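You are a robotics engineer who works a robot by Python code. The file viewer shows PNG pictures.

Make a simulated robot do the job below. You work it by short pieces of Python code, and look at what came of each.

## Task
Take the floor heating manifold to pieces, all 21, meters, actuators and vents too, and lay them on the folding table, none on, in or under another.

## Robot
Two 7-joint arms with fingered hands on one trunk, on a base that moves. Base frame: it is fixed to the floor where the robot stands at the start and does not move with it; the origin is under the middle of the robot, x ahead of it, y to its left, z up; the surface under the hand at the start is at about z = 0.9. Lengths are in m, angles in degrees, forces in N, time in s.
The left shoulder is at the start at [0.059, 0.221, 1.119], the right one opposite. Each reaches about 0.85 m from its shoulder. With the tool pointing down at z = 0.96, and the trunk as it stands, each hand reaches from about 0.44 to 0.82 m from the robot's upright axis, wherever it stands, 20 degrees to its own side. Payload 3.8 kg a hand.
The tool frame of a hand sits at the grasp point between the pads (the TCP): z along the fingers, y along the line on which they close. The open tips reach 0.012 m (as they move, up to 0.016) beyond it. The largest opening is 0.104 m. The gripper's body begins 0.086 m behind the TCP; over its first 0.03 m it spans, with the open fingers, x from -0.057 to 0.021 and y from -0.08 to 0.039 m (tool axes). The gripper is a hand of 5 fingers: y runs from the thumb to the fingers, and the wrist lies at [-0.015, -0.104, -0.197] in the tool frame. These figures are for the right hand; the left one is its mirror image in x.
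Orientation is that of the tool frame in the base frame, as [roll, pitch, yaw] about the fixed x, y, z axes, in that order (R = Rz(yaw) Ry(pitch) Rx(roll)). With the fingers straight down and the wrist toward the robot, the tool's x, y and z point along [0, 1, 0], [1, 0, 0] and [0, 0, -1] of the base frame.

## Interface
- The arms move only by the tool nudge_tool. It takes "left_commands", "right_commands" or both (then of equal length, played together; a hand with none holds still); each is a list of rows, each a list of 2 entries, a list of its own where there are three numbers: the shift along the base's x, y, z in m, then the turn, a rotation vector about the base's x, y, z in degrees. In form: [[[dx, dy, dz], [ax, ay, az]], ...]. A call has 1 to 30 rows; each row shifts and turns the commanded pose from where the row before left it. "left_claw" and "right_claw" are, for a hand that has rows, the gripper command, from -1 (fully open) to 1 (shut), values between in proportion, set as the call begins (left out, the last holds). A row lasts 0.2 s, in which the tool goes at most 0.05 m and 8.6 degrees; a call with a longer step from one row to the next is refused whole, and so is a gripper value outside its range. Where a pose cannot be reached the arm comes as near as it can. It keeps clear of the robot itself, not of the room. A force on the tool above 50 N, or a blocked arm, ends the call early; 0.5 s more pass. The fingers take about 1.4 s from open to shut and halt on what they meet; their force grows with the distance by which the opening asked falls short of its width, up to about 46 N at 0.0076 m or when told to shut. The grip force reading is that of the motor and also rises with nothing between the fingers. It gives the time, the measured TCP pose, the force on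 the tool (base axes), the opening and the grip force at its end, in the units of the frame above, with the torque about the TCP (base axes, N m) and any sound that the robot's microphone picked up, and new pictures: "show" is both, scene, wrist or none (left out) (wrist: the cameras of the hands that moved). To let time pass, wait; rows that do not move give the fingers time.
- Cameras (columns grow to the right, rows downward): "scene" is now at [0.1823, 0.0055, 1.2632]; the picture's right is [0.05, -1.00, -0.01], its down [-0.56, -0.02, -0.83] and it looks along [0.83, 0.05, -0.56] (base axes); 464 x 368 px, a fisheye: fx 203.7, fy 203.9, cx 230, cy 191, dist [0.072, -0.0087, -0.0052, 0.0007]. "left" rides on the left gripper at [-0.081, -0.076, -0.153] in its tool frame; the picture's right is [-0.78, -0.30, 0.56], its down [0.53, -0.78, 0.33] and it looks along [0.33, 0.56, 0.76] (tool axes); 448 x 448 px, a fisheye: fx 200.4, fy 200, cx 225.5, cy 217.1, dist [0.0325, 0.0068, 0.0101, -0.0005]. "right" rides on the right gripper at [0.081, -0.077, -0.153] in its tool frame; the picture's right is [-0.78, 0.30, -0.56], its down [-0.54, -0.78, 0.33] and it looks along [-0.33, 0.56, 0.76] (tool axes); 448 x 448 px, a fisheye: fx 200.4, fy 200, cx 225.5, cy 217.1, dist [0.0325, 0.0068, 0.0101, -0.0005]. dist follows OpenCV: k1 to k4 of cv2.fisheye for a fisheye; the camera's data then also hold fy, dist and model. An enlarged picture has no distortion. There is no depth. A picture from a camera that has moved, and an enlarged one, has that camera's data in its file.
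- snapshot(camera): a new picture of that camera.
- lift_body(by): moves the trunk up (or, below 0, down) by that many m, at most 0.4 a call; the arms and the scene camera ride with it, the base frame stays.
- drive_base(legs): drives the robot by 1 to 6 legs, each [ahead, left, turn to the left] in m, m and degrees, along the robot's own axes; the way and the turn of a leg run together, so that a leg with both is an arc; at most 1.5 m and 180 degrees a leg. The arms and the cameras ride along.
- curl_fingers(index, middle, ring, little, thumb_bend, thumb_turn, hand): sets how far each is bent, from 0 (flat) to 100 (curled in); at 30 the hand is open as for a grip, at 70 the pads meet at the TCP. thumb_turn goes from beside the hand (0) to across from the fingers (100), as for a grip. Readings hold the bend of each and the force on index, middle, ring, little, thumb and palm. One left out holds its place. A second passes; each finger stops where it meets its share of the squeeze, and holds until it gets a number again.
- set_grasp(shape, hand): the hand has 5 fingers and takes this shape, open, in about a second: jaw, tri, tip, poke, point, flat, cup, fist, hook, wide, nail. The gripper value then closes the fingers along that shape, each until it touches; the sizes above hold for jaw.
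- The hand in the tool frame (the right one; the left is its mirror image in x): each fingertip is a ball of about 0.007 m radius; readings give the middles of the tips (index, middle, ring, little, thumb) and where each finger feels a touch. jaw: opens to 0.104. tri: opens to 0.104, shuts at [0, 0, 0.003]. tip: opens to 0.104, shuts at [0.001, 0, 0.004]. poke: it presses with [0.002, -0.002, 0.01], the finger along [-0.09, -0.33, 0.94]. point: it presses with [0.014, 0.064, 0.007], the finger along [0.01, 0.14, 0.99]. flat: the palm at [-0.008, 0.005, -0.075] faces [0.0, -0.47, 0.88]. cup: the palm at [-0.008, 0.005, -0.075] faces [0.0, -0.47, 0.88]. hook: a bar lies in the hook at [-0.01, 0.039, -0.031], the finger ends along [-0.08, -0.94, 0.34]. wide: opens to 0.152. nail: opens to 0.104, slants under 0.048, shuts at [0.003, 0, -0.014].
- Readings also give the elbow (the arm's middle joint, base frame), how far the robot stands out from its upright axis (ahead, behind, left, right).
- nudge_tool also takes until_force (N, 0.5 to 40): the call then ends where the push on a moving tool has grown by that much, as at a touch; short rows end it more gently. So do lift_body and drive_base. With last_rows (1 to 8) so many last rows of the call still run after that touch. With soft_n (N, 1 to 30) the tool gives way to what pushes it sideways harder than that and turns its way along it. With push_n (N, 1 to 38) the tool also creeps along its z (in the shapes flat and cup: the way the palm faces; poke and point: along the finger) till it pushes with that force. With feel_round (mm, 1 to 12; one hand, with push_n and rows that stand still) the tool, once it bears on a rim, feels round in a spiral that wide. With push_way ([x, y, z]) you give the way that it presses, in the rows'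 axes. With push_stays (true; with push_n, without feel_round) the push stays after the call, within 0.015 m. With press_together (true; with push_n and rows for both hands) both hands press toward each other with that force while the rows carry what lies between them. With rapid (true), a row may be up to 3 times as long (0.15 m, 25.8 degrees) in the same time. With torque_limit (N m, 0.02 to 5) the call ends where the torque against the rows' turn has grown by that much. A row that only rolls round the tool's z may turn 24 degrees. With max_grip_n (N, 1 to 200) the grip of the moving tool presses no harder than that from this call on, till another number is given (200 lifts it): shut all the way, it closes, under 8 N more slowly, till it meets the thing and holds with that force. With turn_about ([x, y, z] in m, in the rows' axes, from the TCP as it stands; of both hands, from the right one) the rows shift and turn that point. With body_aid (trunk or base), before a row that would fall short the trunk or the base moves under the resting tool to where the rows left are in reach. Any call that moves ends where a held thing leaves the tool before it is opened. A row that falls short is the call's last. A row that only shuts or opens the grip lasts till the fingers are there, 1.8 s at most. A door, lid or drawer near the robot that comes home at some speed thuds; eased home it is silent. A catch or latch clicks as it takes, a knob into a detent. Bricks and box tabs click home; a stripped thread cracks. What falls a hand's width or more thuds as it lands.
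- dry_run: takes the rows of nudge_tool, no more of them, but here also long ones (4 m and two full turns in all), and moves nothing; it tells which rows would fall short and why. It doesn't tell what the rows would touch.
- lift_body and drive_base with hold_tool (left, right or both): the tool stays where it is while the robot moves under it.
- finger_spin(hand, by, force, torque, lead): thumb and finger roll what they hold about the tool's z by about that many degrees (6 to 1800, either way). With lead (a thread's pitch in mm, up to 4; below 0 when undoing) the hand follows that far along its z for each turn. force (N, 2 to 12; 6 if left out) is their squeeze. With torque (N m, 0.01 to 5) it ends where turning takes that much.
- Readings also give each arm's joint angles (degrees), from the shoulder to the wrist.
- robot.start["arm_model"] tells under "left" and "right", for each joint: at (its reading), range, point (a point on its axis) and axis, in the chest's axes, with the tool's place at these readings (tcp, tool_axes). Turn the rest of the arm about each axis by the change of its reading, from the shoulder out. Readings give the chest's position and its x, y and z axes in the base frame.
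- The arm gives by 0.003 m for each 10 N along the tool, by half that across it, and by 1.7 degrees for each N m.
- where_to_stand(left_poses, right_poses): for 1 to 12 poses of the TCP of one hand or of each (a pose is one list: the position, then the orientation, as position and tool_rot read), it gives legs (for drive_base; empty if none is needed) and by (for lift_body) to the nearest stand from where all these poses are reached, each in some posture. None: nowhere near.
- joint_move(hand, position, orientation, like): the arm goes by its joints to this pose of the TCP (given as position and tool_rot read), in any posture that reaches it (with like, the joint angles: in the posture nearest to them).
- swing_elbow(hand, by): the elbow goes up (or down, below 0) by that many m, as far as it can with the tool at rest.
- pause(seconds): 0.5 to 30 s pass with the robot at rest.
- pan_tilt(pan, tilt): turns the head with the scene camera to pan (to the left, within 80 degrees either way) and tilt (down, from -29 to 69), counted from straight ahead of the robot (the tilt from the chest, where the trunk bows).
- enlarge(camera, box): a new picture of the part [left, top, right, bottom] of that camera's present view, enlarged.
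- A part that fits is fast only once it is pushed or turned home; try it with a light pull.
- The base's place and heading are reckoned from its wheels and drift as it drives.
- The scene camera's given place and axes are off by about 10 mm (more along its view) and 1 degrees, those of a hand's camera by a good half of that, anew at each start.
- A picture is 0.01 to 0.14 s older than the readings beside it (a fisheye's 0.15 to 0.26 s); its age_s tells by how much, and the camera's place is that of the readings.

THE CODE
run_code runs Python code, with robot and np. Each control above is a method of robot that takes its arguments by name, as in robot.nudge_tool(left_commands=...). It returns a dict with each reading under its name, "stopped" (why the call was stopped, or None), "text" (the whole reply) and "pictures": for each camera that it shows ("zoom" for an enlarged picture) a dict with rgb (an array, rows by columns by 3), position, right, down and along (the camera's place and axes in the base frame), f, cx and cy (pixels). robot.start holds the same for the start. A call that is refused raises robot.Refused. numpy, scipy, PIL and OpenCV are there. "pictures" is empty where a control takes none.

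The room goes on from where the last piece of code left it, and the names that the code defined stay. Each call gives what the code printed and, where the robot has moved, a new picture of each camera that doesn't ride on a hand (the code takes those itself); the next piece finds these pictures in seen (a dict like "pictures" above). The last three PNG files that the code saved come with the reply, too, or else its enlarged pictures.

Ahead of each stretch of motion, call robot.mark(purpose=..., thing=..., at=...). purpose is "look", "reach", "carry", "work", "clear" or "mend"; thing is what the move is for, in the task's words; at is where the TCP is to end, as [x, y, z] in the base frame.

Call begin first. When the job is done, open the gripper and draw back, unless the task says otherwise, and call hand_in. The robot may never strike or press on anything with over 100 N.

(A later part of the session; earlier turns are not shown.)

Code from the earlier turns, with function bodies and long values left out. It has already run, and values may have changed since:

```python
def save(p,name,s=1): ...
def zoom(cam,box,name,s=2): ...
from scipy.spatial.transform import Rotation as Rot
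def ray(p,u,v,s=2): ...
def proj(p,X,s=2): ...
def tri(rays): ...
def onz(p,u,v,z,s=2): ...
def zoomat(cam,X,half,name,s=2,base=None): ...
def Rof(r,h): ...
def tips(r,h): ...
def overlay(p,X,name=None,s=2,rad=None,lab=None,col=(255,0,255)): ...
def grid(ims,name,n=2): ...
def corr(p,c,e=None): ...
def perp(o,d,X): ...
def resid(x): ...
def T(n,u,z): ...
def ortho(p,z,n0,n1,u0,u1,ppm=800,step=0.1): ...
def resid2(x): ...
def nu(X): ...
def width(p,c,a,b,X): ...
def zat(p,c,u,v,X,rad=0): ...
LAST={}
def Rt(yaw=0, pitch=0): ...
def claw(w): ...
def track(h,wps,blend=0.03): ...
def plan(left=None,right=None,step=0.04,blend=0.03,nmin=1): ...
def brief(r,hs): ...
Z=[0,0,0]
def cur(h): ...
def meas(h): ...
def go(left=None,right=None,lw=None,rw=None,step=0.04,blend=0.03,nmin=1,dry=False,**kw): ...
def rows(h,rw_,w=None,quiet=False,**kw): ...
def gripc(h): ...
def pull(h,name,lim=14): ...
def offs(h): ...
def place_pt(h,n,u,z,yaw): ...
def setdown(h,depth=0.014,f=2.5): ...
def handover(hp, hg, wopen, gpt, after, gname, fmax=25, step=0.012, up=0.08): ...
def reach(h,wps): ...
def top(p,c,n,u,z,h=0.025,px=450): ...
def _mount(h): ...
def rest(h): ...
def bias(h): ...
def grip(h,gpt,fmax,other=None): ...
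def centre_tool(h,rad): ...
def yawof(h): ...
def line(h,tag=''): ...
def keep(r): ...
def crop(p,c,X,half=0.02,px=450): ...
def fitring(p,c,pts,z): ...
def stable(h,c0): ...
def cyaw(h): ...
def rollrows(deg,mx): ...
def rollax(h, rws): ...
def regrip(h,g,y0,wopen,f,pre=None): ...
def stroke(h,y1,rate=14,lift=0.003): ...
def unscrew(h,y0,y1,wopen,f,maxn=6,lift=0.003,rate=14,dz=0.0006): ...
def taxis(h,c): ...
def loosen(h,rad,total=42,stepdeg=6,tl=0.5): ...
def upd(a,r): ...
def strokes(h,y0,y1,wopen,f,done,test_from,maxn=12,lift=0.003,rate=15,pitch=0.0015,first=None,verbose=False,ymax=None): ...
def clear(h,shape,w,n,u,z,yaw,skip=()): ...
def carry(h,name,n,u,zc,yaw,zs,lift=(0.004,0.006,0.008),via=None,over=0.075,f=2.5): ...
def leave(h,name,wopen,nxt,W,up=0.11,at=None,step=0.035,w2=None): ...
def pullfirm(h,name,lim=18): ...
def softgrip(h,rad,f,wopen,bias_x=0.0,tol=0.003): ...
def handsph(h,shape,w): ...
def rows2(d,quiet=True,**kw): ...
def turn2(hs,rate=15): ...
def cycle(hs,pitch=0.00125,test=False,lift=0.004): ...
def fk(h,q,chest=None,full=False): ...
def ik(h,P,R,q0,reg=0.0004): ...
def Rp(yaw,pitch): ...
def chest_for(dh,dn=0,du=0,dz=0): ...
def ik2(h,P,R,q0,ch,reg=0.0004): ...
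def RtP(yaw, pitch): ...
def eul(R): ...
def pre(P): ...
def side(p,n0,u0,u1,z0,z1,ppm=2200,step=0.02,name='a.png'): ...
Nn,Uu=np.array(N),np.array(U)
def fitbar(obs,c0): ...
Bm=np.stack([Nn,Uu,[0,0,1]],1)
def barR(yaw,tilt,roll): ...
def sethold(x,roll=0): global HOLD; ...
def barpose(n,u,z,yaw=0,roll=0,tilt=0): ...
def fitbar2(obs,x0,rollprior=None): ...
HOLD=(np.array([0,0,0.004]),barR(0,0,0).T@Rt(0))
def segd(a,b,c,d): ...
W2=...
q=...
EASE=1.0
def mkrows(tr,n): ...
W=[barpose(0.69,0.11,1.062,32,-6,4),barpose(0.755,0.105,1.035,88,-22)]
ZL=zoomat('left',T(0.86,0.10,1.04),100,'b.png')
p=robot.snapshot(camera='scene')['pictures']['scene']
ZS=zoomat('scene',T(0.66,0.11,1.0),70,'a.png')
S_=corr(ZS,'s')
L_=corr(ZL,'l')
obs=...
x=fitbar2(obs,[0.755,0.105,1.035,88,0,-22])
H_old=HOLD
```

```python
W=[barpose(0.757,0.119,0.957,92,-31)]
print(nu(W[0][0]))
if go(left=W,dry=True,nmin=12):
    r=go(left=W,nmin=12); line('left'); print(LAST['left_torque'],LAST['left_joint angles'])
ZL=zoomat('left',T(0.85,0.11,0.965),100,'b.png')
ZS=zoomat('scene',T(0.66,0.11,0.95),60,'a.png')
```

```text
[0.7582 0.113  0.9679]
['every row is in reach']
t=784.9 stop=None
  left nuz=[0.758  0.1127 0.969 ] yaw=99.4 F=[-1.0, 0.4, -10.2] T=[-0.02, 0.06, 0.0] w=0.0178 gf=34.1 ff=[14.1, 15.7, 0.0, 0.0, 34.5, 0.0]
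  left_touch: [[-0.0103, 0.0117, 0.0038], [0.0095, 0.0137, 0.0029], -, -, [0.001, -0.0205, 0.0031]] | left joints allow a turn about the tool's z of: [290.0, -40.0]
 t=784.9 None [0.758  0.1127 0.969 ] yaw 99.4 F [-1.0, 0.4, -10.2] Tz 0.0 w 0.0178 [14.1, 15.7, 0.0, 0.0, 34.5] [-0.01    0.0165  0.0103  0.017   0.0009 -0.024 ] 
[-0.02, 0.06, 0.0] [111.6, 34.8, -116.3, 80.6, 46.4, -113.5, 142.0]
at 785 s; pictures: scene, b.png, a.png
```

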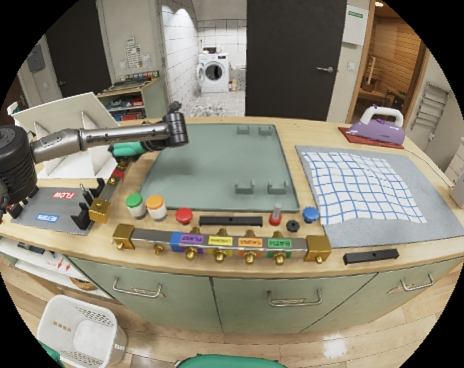

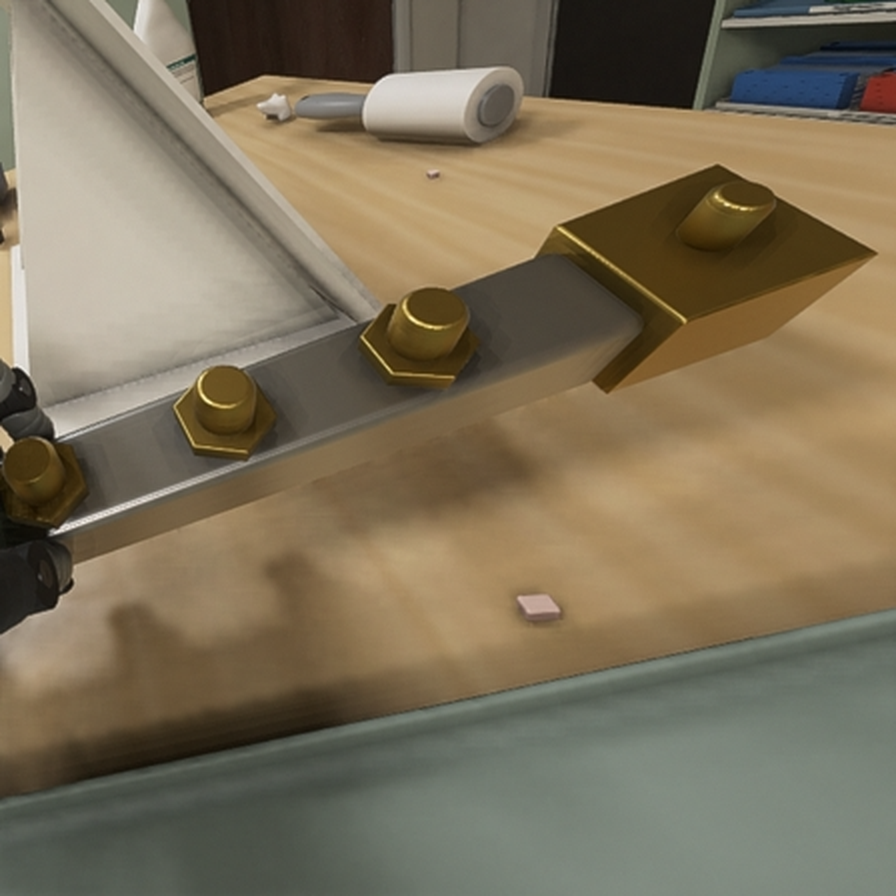

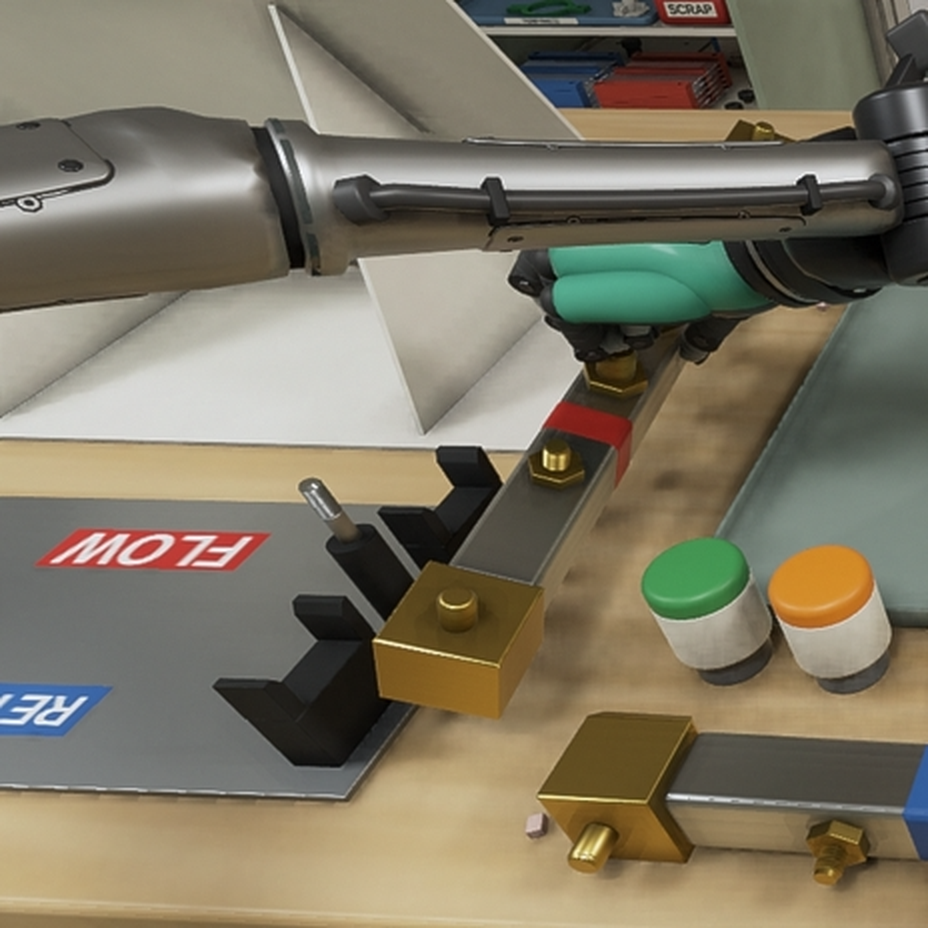

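```python
S_=corr(ZS,'s'); L_=corr(ZL,'l')
obs=[(S_,0.203,0.034,(456,599)),(S_,-0.199,0.034,(765,126)),(L_,-0.009,0.033,(27,459)),(L_,-0.121,0.033,(434,309)),(L_,-0.065,0.033,(225,386)),(L_,-0.199,0.034,(744,197))]
x=fitbar2(obs,[0.757,0.119,0.957,92,0,-31])
Rb=barR(*x[3:6]); c=Bm@x[:3]
for s in (0.22,0.115,0.047,-0.121,-0.22):
    print(s,'centre',nu(c+Rb@[0,s,0]),'outlet',nu(c+Rb@[0,s,-0.04]),'top',nu(c+Rb@[0,s,0.034]))
print(nu(tips(LAST,'left')[4]))
```

```text
[  0.7583   0.1181   0.9584  94.861   -1.494  -31.4317] [1.2 1.5 1.4 1.4 1.1 0.7]
0.22 centre [0.5392 0.0995 0.9527] outlet [0.5383 0.1203 0.9186] top [0.5399 0.0817 0.9817]
0.115 centre [0.6438 0.1083 0.9554] outlet [0.6429 0.1292 0.9213] top [0.6445 0.0906 0.9844]
0.047 centre [0.7115 0.1141 0.9572] outlet [0.7106 0.135  0.9231] top [0.7123 0.0964 0.9862]
-0.121 centre [0.8788 0.1283 0.9616] outlet [0.878  0.1492 0.9275] top [0.8796 0.1106 0.9906]
-0.22 centre [0.9775 0.1367 0.9642] outlet [0.9766 0.1576 0.93  ] top [0.9782 0.119  0.9932]
[0.7618 0.0938 0.9541]
at 785 s; pictures: none, as the robot has not moved
```

```python
p,R=cur('left')
dR=Rot.from_rotvec(1.3*Uu+np.array([0,0,-2.0]),degrees=True).as_matrix()
r=go(left=[(p+0.0075*Uu+[0,0,-0.012],dR@R)],nmin=7); line('left')
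if not r['stopped']:
    r=rows('left',[([0,0,-0.002],Z)]*10,until_force=6,quiet=True); line('left'); print(LAST['left_torque'])
    if r['stopped']:
        r=rows('left',[([0,0,-0.001],Z)]*3+[(Z,Z)]*2,quiet=True); line('left'); print(LAST['left_torque'],nu(tips(LAST,'left')[4]))
ZL=zoomat('left',T(0.85,0.115,0.945),100,'b.png')
ZS=zoomat('scene',T(0.66,0.11,0.94),60,'a.png')
```

```text
t=786.4 stop=None
  left nuz=[0.759  0.1188 0.9562] yaw=96.8 F=[-0.8, -0.4, -10.5] T=[-0.01, 0.08, -0.01] w=0.0185 gf=34.3 ff=[14.3, 15.4, 0.0, 0.1, 34.1, 0.0]
  left_touch: [[-0.0087, 0.0127, 0.0044], [0.0104, 0.0125, 0.0028], -, -, [0.0005, -0.0202, 0.0036]] | left joints allow a turn about the tool's z of: [290.0, -40.0]
 t=786.4 None [0.759  0.1188 0.9562] yaw 96.8 F [-0.8, -0.4, -10.5] Tz -0.01 w 0.0185 [14.3, 15.4, 0.0, 0.1, 34.1] [-0.0076  0.0163  0.0103  0.017   0.0009 -0.024 ] 
 t=788.2 stopped in row 7 (left hand): the force on the tool changed by as much [0.7579 0.1185 0.9494] yaw 96.8 F [-0.3, 0.1, -7.8] Tz 0.05 w 0.0185 [14.3, 16.0, 0.1, 0.1, 33.9] [-0.0076  0.0163  0.0103  0.017   0.0034 -0.0237] 
[0.01, 0.03, 0.05]
 t=789.3 None [0.7593 0.1191 0.9493] yaw 96.9 F [1.2, -0.7, -0.5] Tz 0.03 w 0.0185 [15.7, 16.7, 0.0, 0.0, 32.7] [-0.0076  0.0163  0.0103  0.017   0.0034 -0.0237] 
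[0.07, 0.0, 0.03] [0.7596 0.1004 0.934 ]
at 789 s; pictures: scene, b.png, a.png
```

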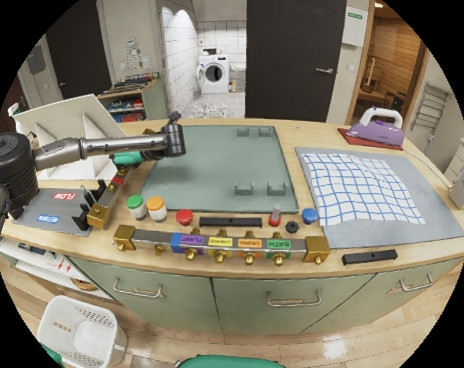

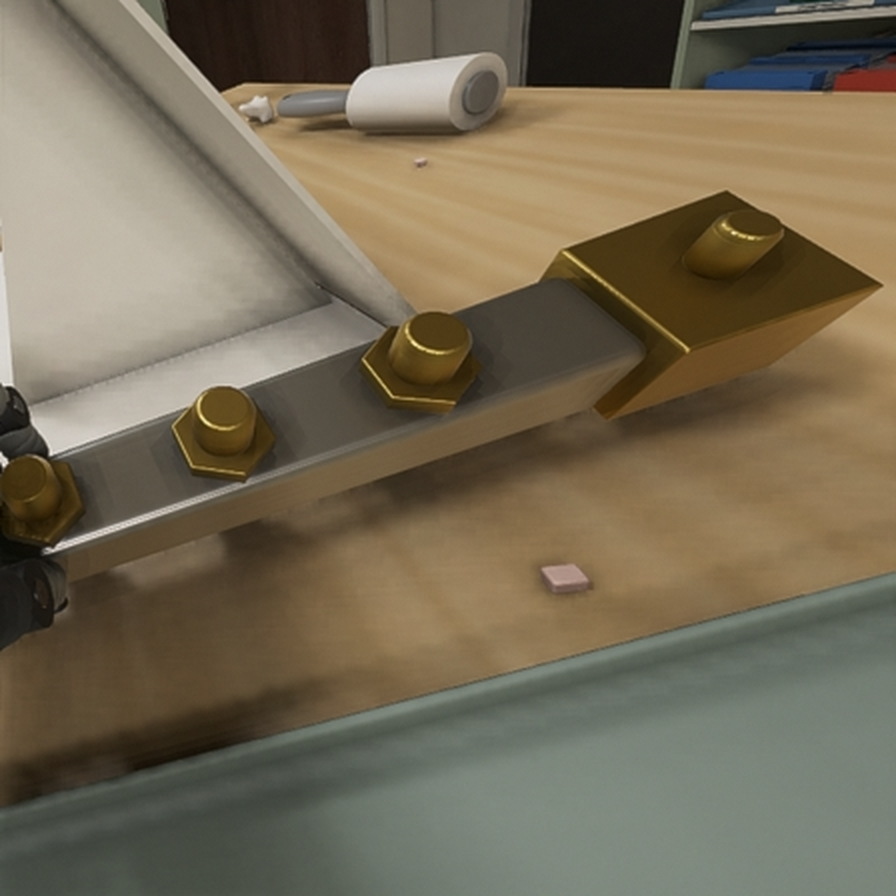

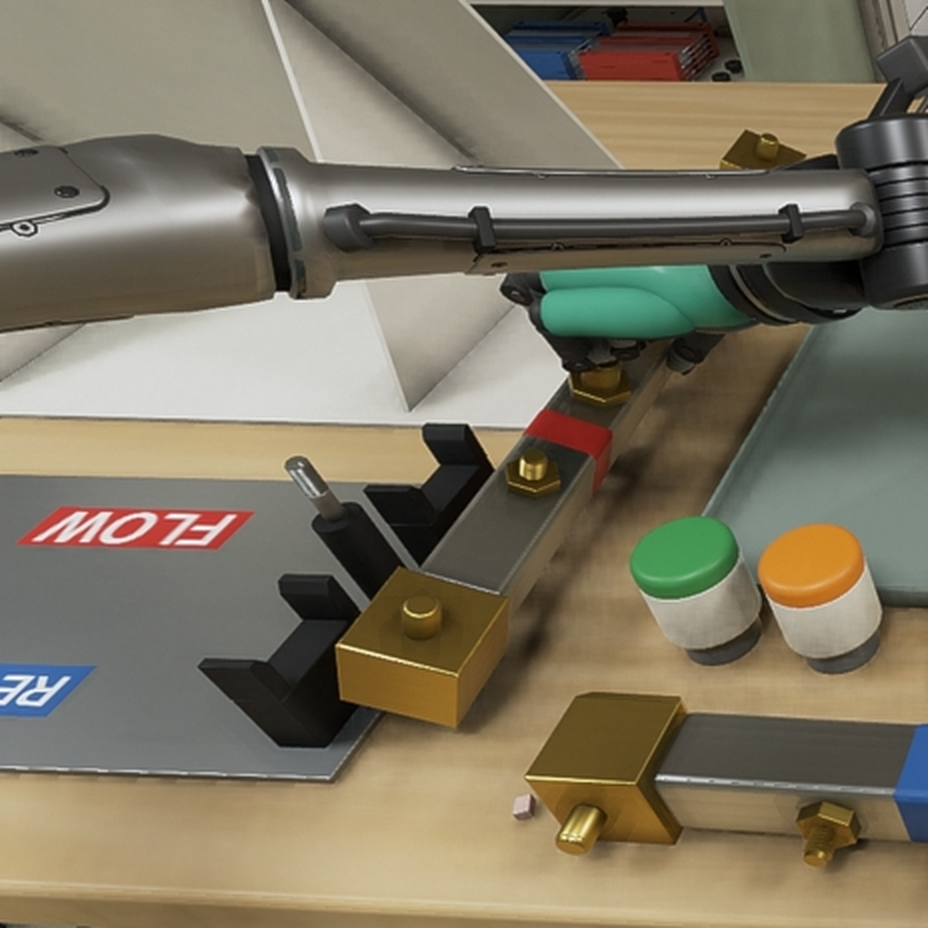

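```python
S_=corr(ZS,'s'); L_=corr(ZL,'l')
obs=[(S_,0.203,0.034,(421,606)),(S_,-0.199,0.034,(768,138)),(L_,-0.009,0.033,(25,477)),(L_,-0.121,0.033,(438,333)),(L_,-0.065,0.033,(222,406)),(L_,-0.199,0.034,(751,225))]
x=fitbar2(obs,[0.757,0.125,0.938,92,0,-31])
Rb=barR(*x[3:6]); c=Bm@x[:3]
for s in (0.22,0.115,0.047,-0.121,-0.22):
    print(s,'centre',nu(c+Rb@[0,s,0]),'outlet',nu(c+Rb@[0,s,-0.04]),'final centre u %.3f'%(nu(c+Rb@[0,s,0])[1]-0.022))
rw=[(list(-0.001*Uu+[0,0,0.0005]),Z)]*2+[(list(-0.0036*Uu+[0,0,0.0006]),Z)]*9
a={'left_commands':[[[float(v) for v in d],[float(v) for v in t]] for d,t in rw]}
print(robot.dry_run(**a)['text'].split('\n')[0], nu(cur('left')[0]))
```

```text
[  0.7557   0.123    0.9387  92.6405   0.4257 -31.1379] [0.5 0.7 0.5 0.9 0.7 1.3]
0.22 centre [0.5359 0.1129 0.9403] outlet [0.5347 0.1335 0.9061] final centre u 0.091
0.115 centre [0.6408 0.1177 0.9395] outlet [0.6396 0.1383 0.9053] final centre u 0.096
0.047 centre [0.7088 0.1208 0.939 ] outlet [0.7075 0.1415 0.9048] final centre u 0.099
-0.121 centre [0.8766 0.1286 0.9378] outlet [0.8754 0.1492 0.9035] final centre u 0.107
-0.22 centre [0.9755 0.1331 0.937 ] outlet [0.9743 0.1538 0.9028] final centre u 0.111
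every row is in reach [0.7582 0.1205 0.9464]
at 789 s; pictures: scene
```

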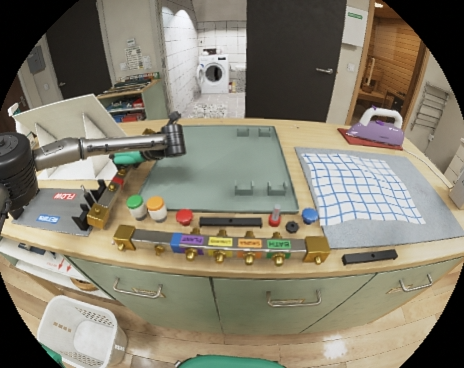

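```python
robot.mark(purpose='clear',thing='flow bar',at=list(meas('left')[0]-0.034*Uu+[0,0,0.004]))
rw=[(list(-0.001*Uu+[0,0,-0.0005]),Z)]*2+[(list(-0.0036*Uu+[0,0,0.0002]),Z)]*9
r=rows('left',rw,w=0.062,quiet=True); line('left'); print(LAST['left_torque'],nu(tips(LAST,'left')[4]))
ZL=zoomat('left',T(0.83,0.10,0.92),110,'b.png')
ZS=zoomat('scene',T(0.66,0.10,0.93),60,'a.png')
```

```text
t=792.6 None [0.7584 0.0858 0.9465] yaw 96.8 F [0.7, 0.4, 0.0] Tz -0.01 w 0.0615 [0.0, 0.0, 0.0, 0.0, 0.1] [-0.0092  0.0382  0.0092  0.0376  0.0001 -0.0399] 
[-0.01, 0.0, -0.01] [0.7635 0.0527 0.9245]
at 793 s; pictures: scene, b.png, a.png
```

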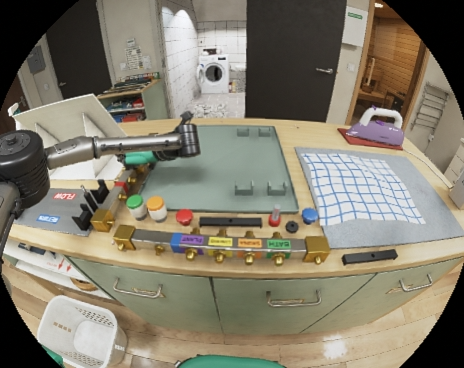

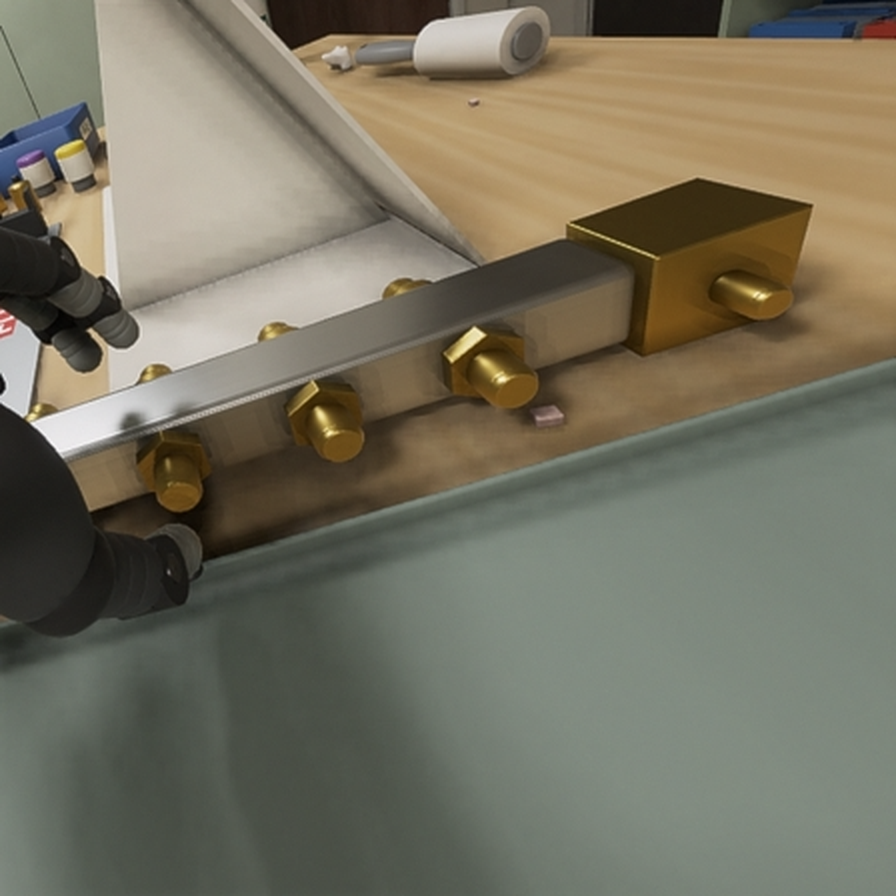

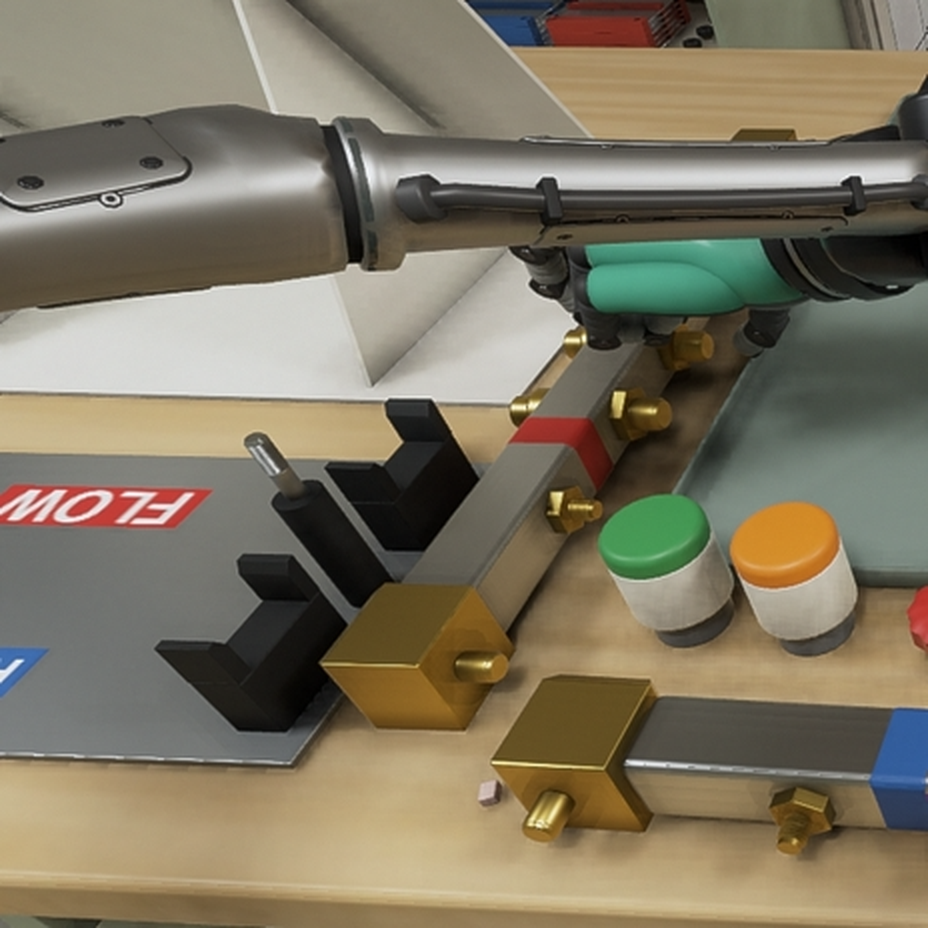

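```python
EASE=0.4
p,R=cur('left')
robot.mark(purpose='clear',thing='flow bar',at=list(T(0.52,0.25,1.13)))
r=rows('left',[(list(-0.002*Uu+[0,0,0.012]),Z),([0,0,0.022],Z)],quiet=True)
p,R=cur('left')
W=[(p+[0,0,0.05]-0.015*Nn,Rot.from_rotvec([0,0,-8],degrees=True).as_matrix()@R),(T(0.62,0.12,1.11),Rt(45,12)),(T(0.52,0.25,1.13),Rt(15,0))]
if go(left=W,dry=True): r=go(left=W,lw=0.104,step=0.04,blend=0.04)
p=robot.snapshot(camera='left')['pictures']['left']; save(p,'a.png',2)
zl=zoomat('left',T(0.72,0.10,0.9),110,'c.png')
ortho(corr(zl,'l'),0.91,0.46,1.02,-0.06,0.30,ppm=1800,step=0.02).save('b.png')
```

```text
['every row is in reach']
t=796.7 stop=None
  left nuz=[0.5208 0.249  1.1288] yaw=14.9 F=[-0.6, -0.7, -0.3] T=[-0.03, 0.0, 0.01] w=0.0957 gf=0.1 ff=[0.0, 0.0, 0.0, 0.1, 0.0, 0.1]
  left joints allow a turn about the tool's z of: [90.0, -30.0]
at 798 s; pictures: scene, a.png, c.png, b.png
```

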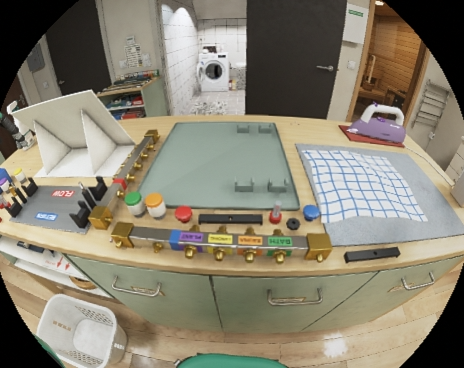

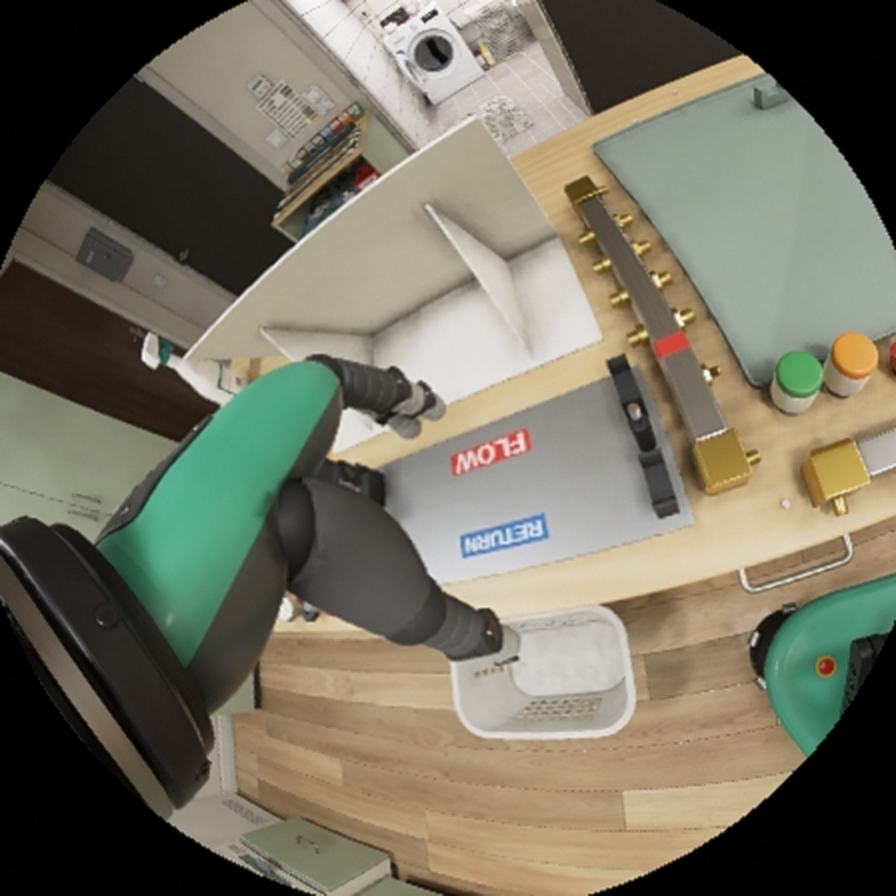

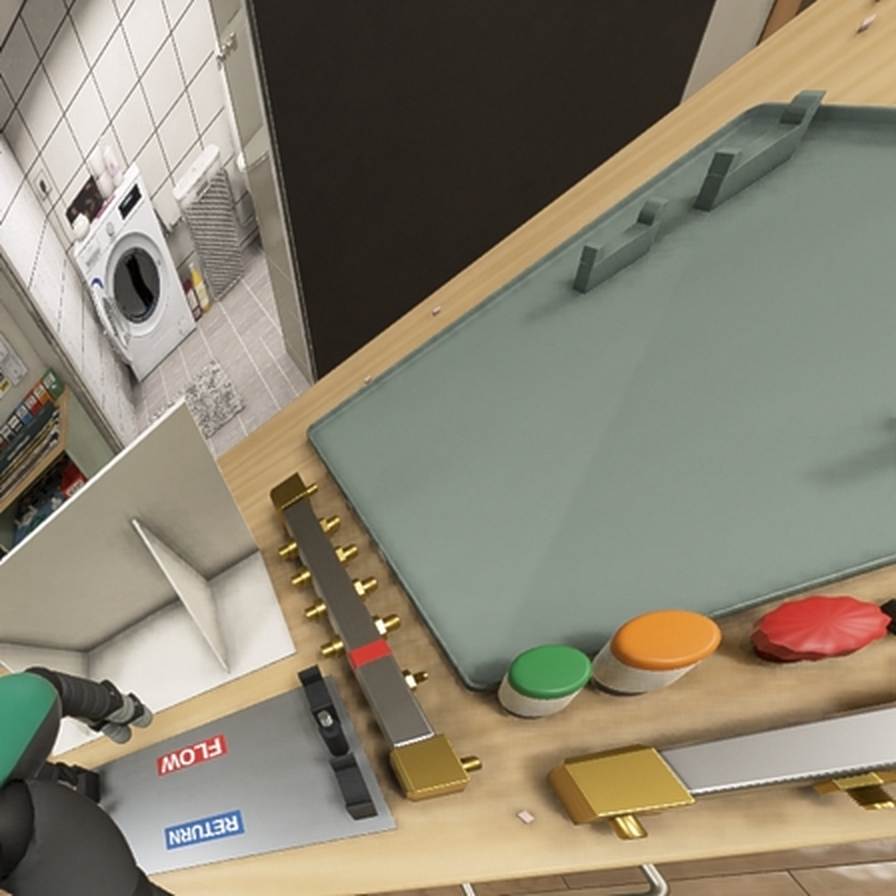

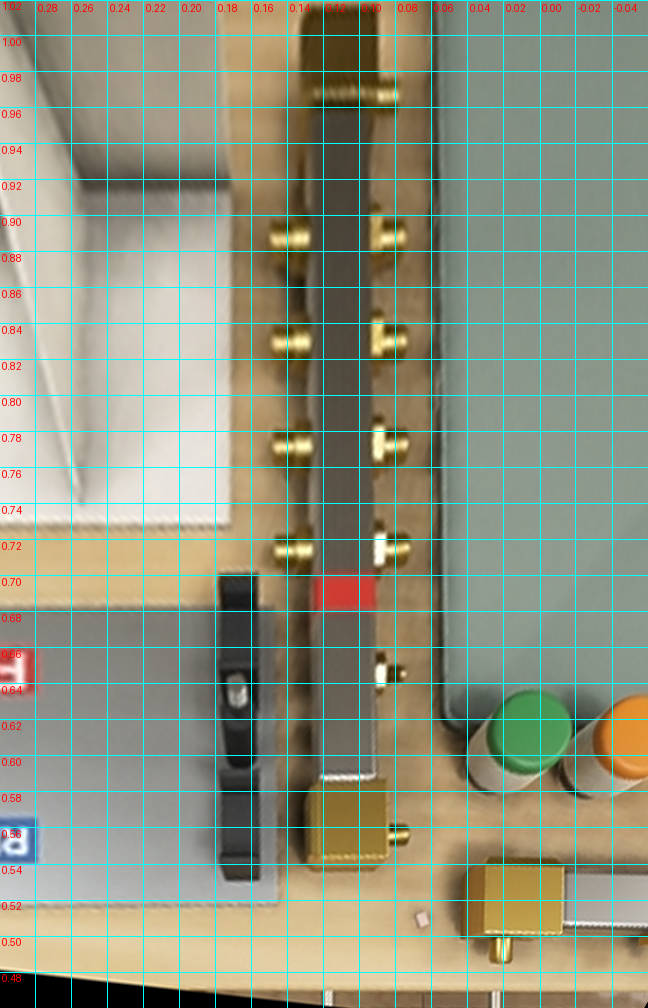

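```python
z=zoomat('scene',T(0.56,-0.22,0.91),150,None)
r=robot.enlarge(camera='scene',box=[100,110,410,330]); save(r['pictures']['zoom'],'c.png',2)
robot.mark(purpose='look',thing='pieces on the folding table',at=list(meas('left')[0]))
r=keep(robot.pan_tilt(pan=40,tilt=25))
z=zoomat('scene',T(0.59,0.64,0.92),40,'a.png')
z=zoomat('left',T(0.59,0.64,0.92),60,'b.png')
```

```text
at 804 s; pictures: scene, c.png, a.png, b.png
```

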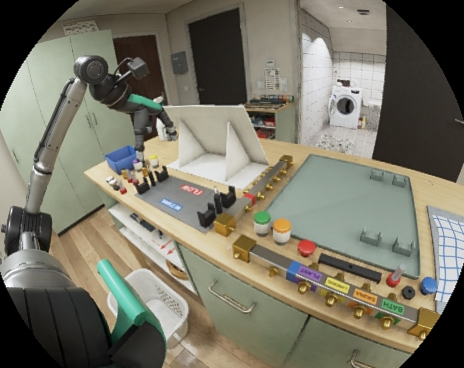

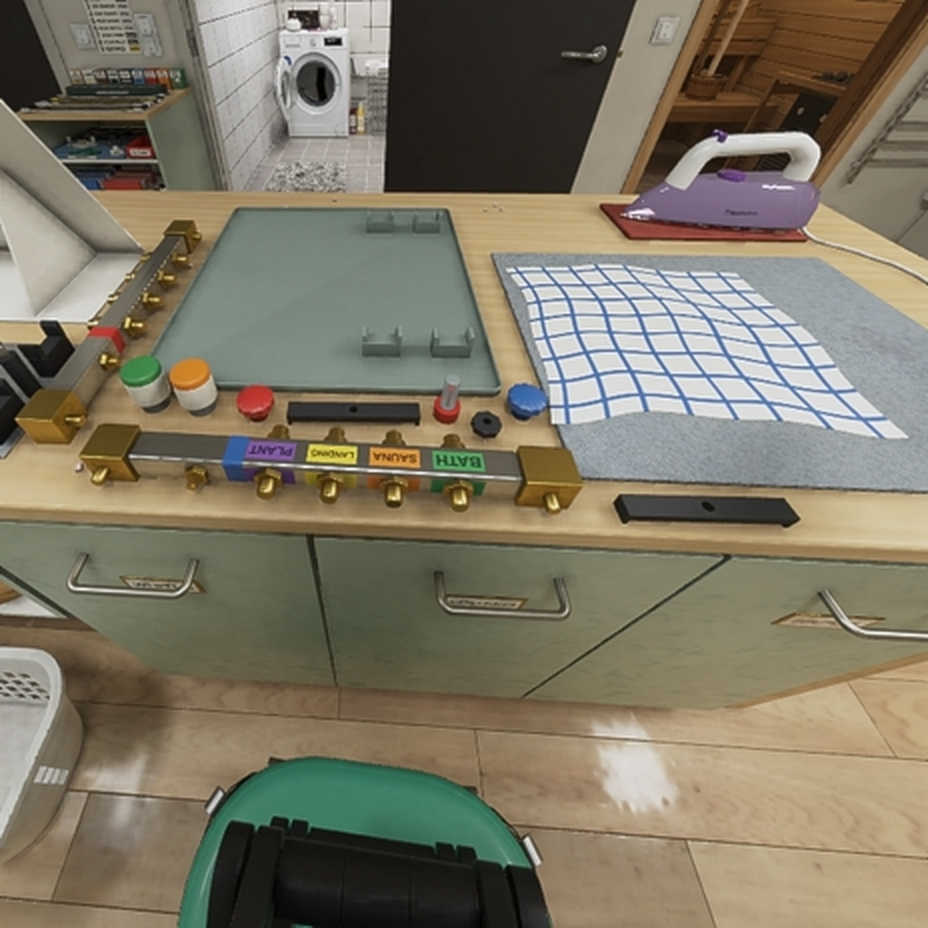

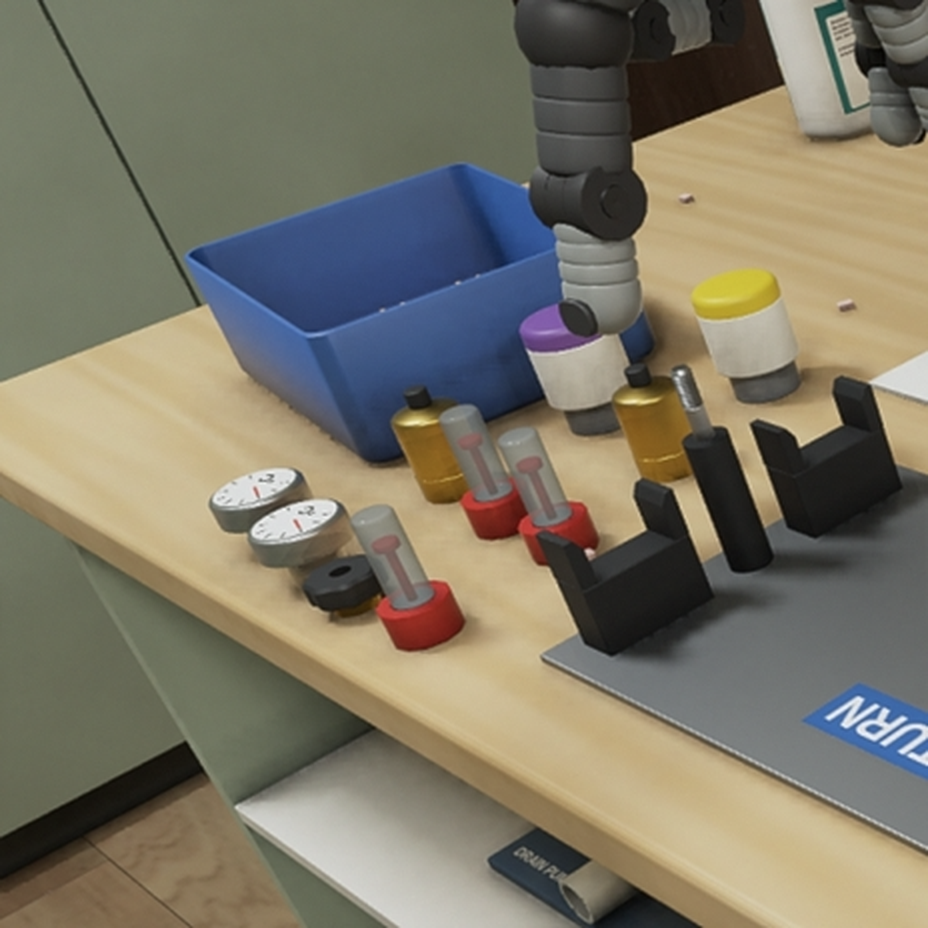

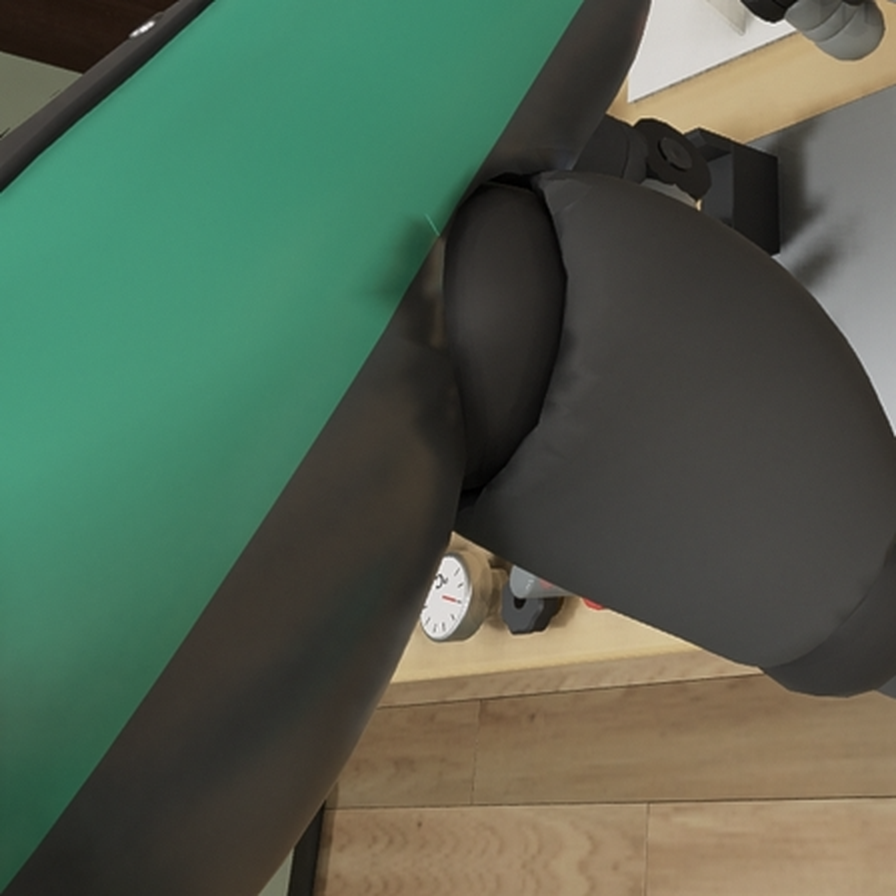

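Request:
hand_in()

```text
Handed in.
```

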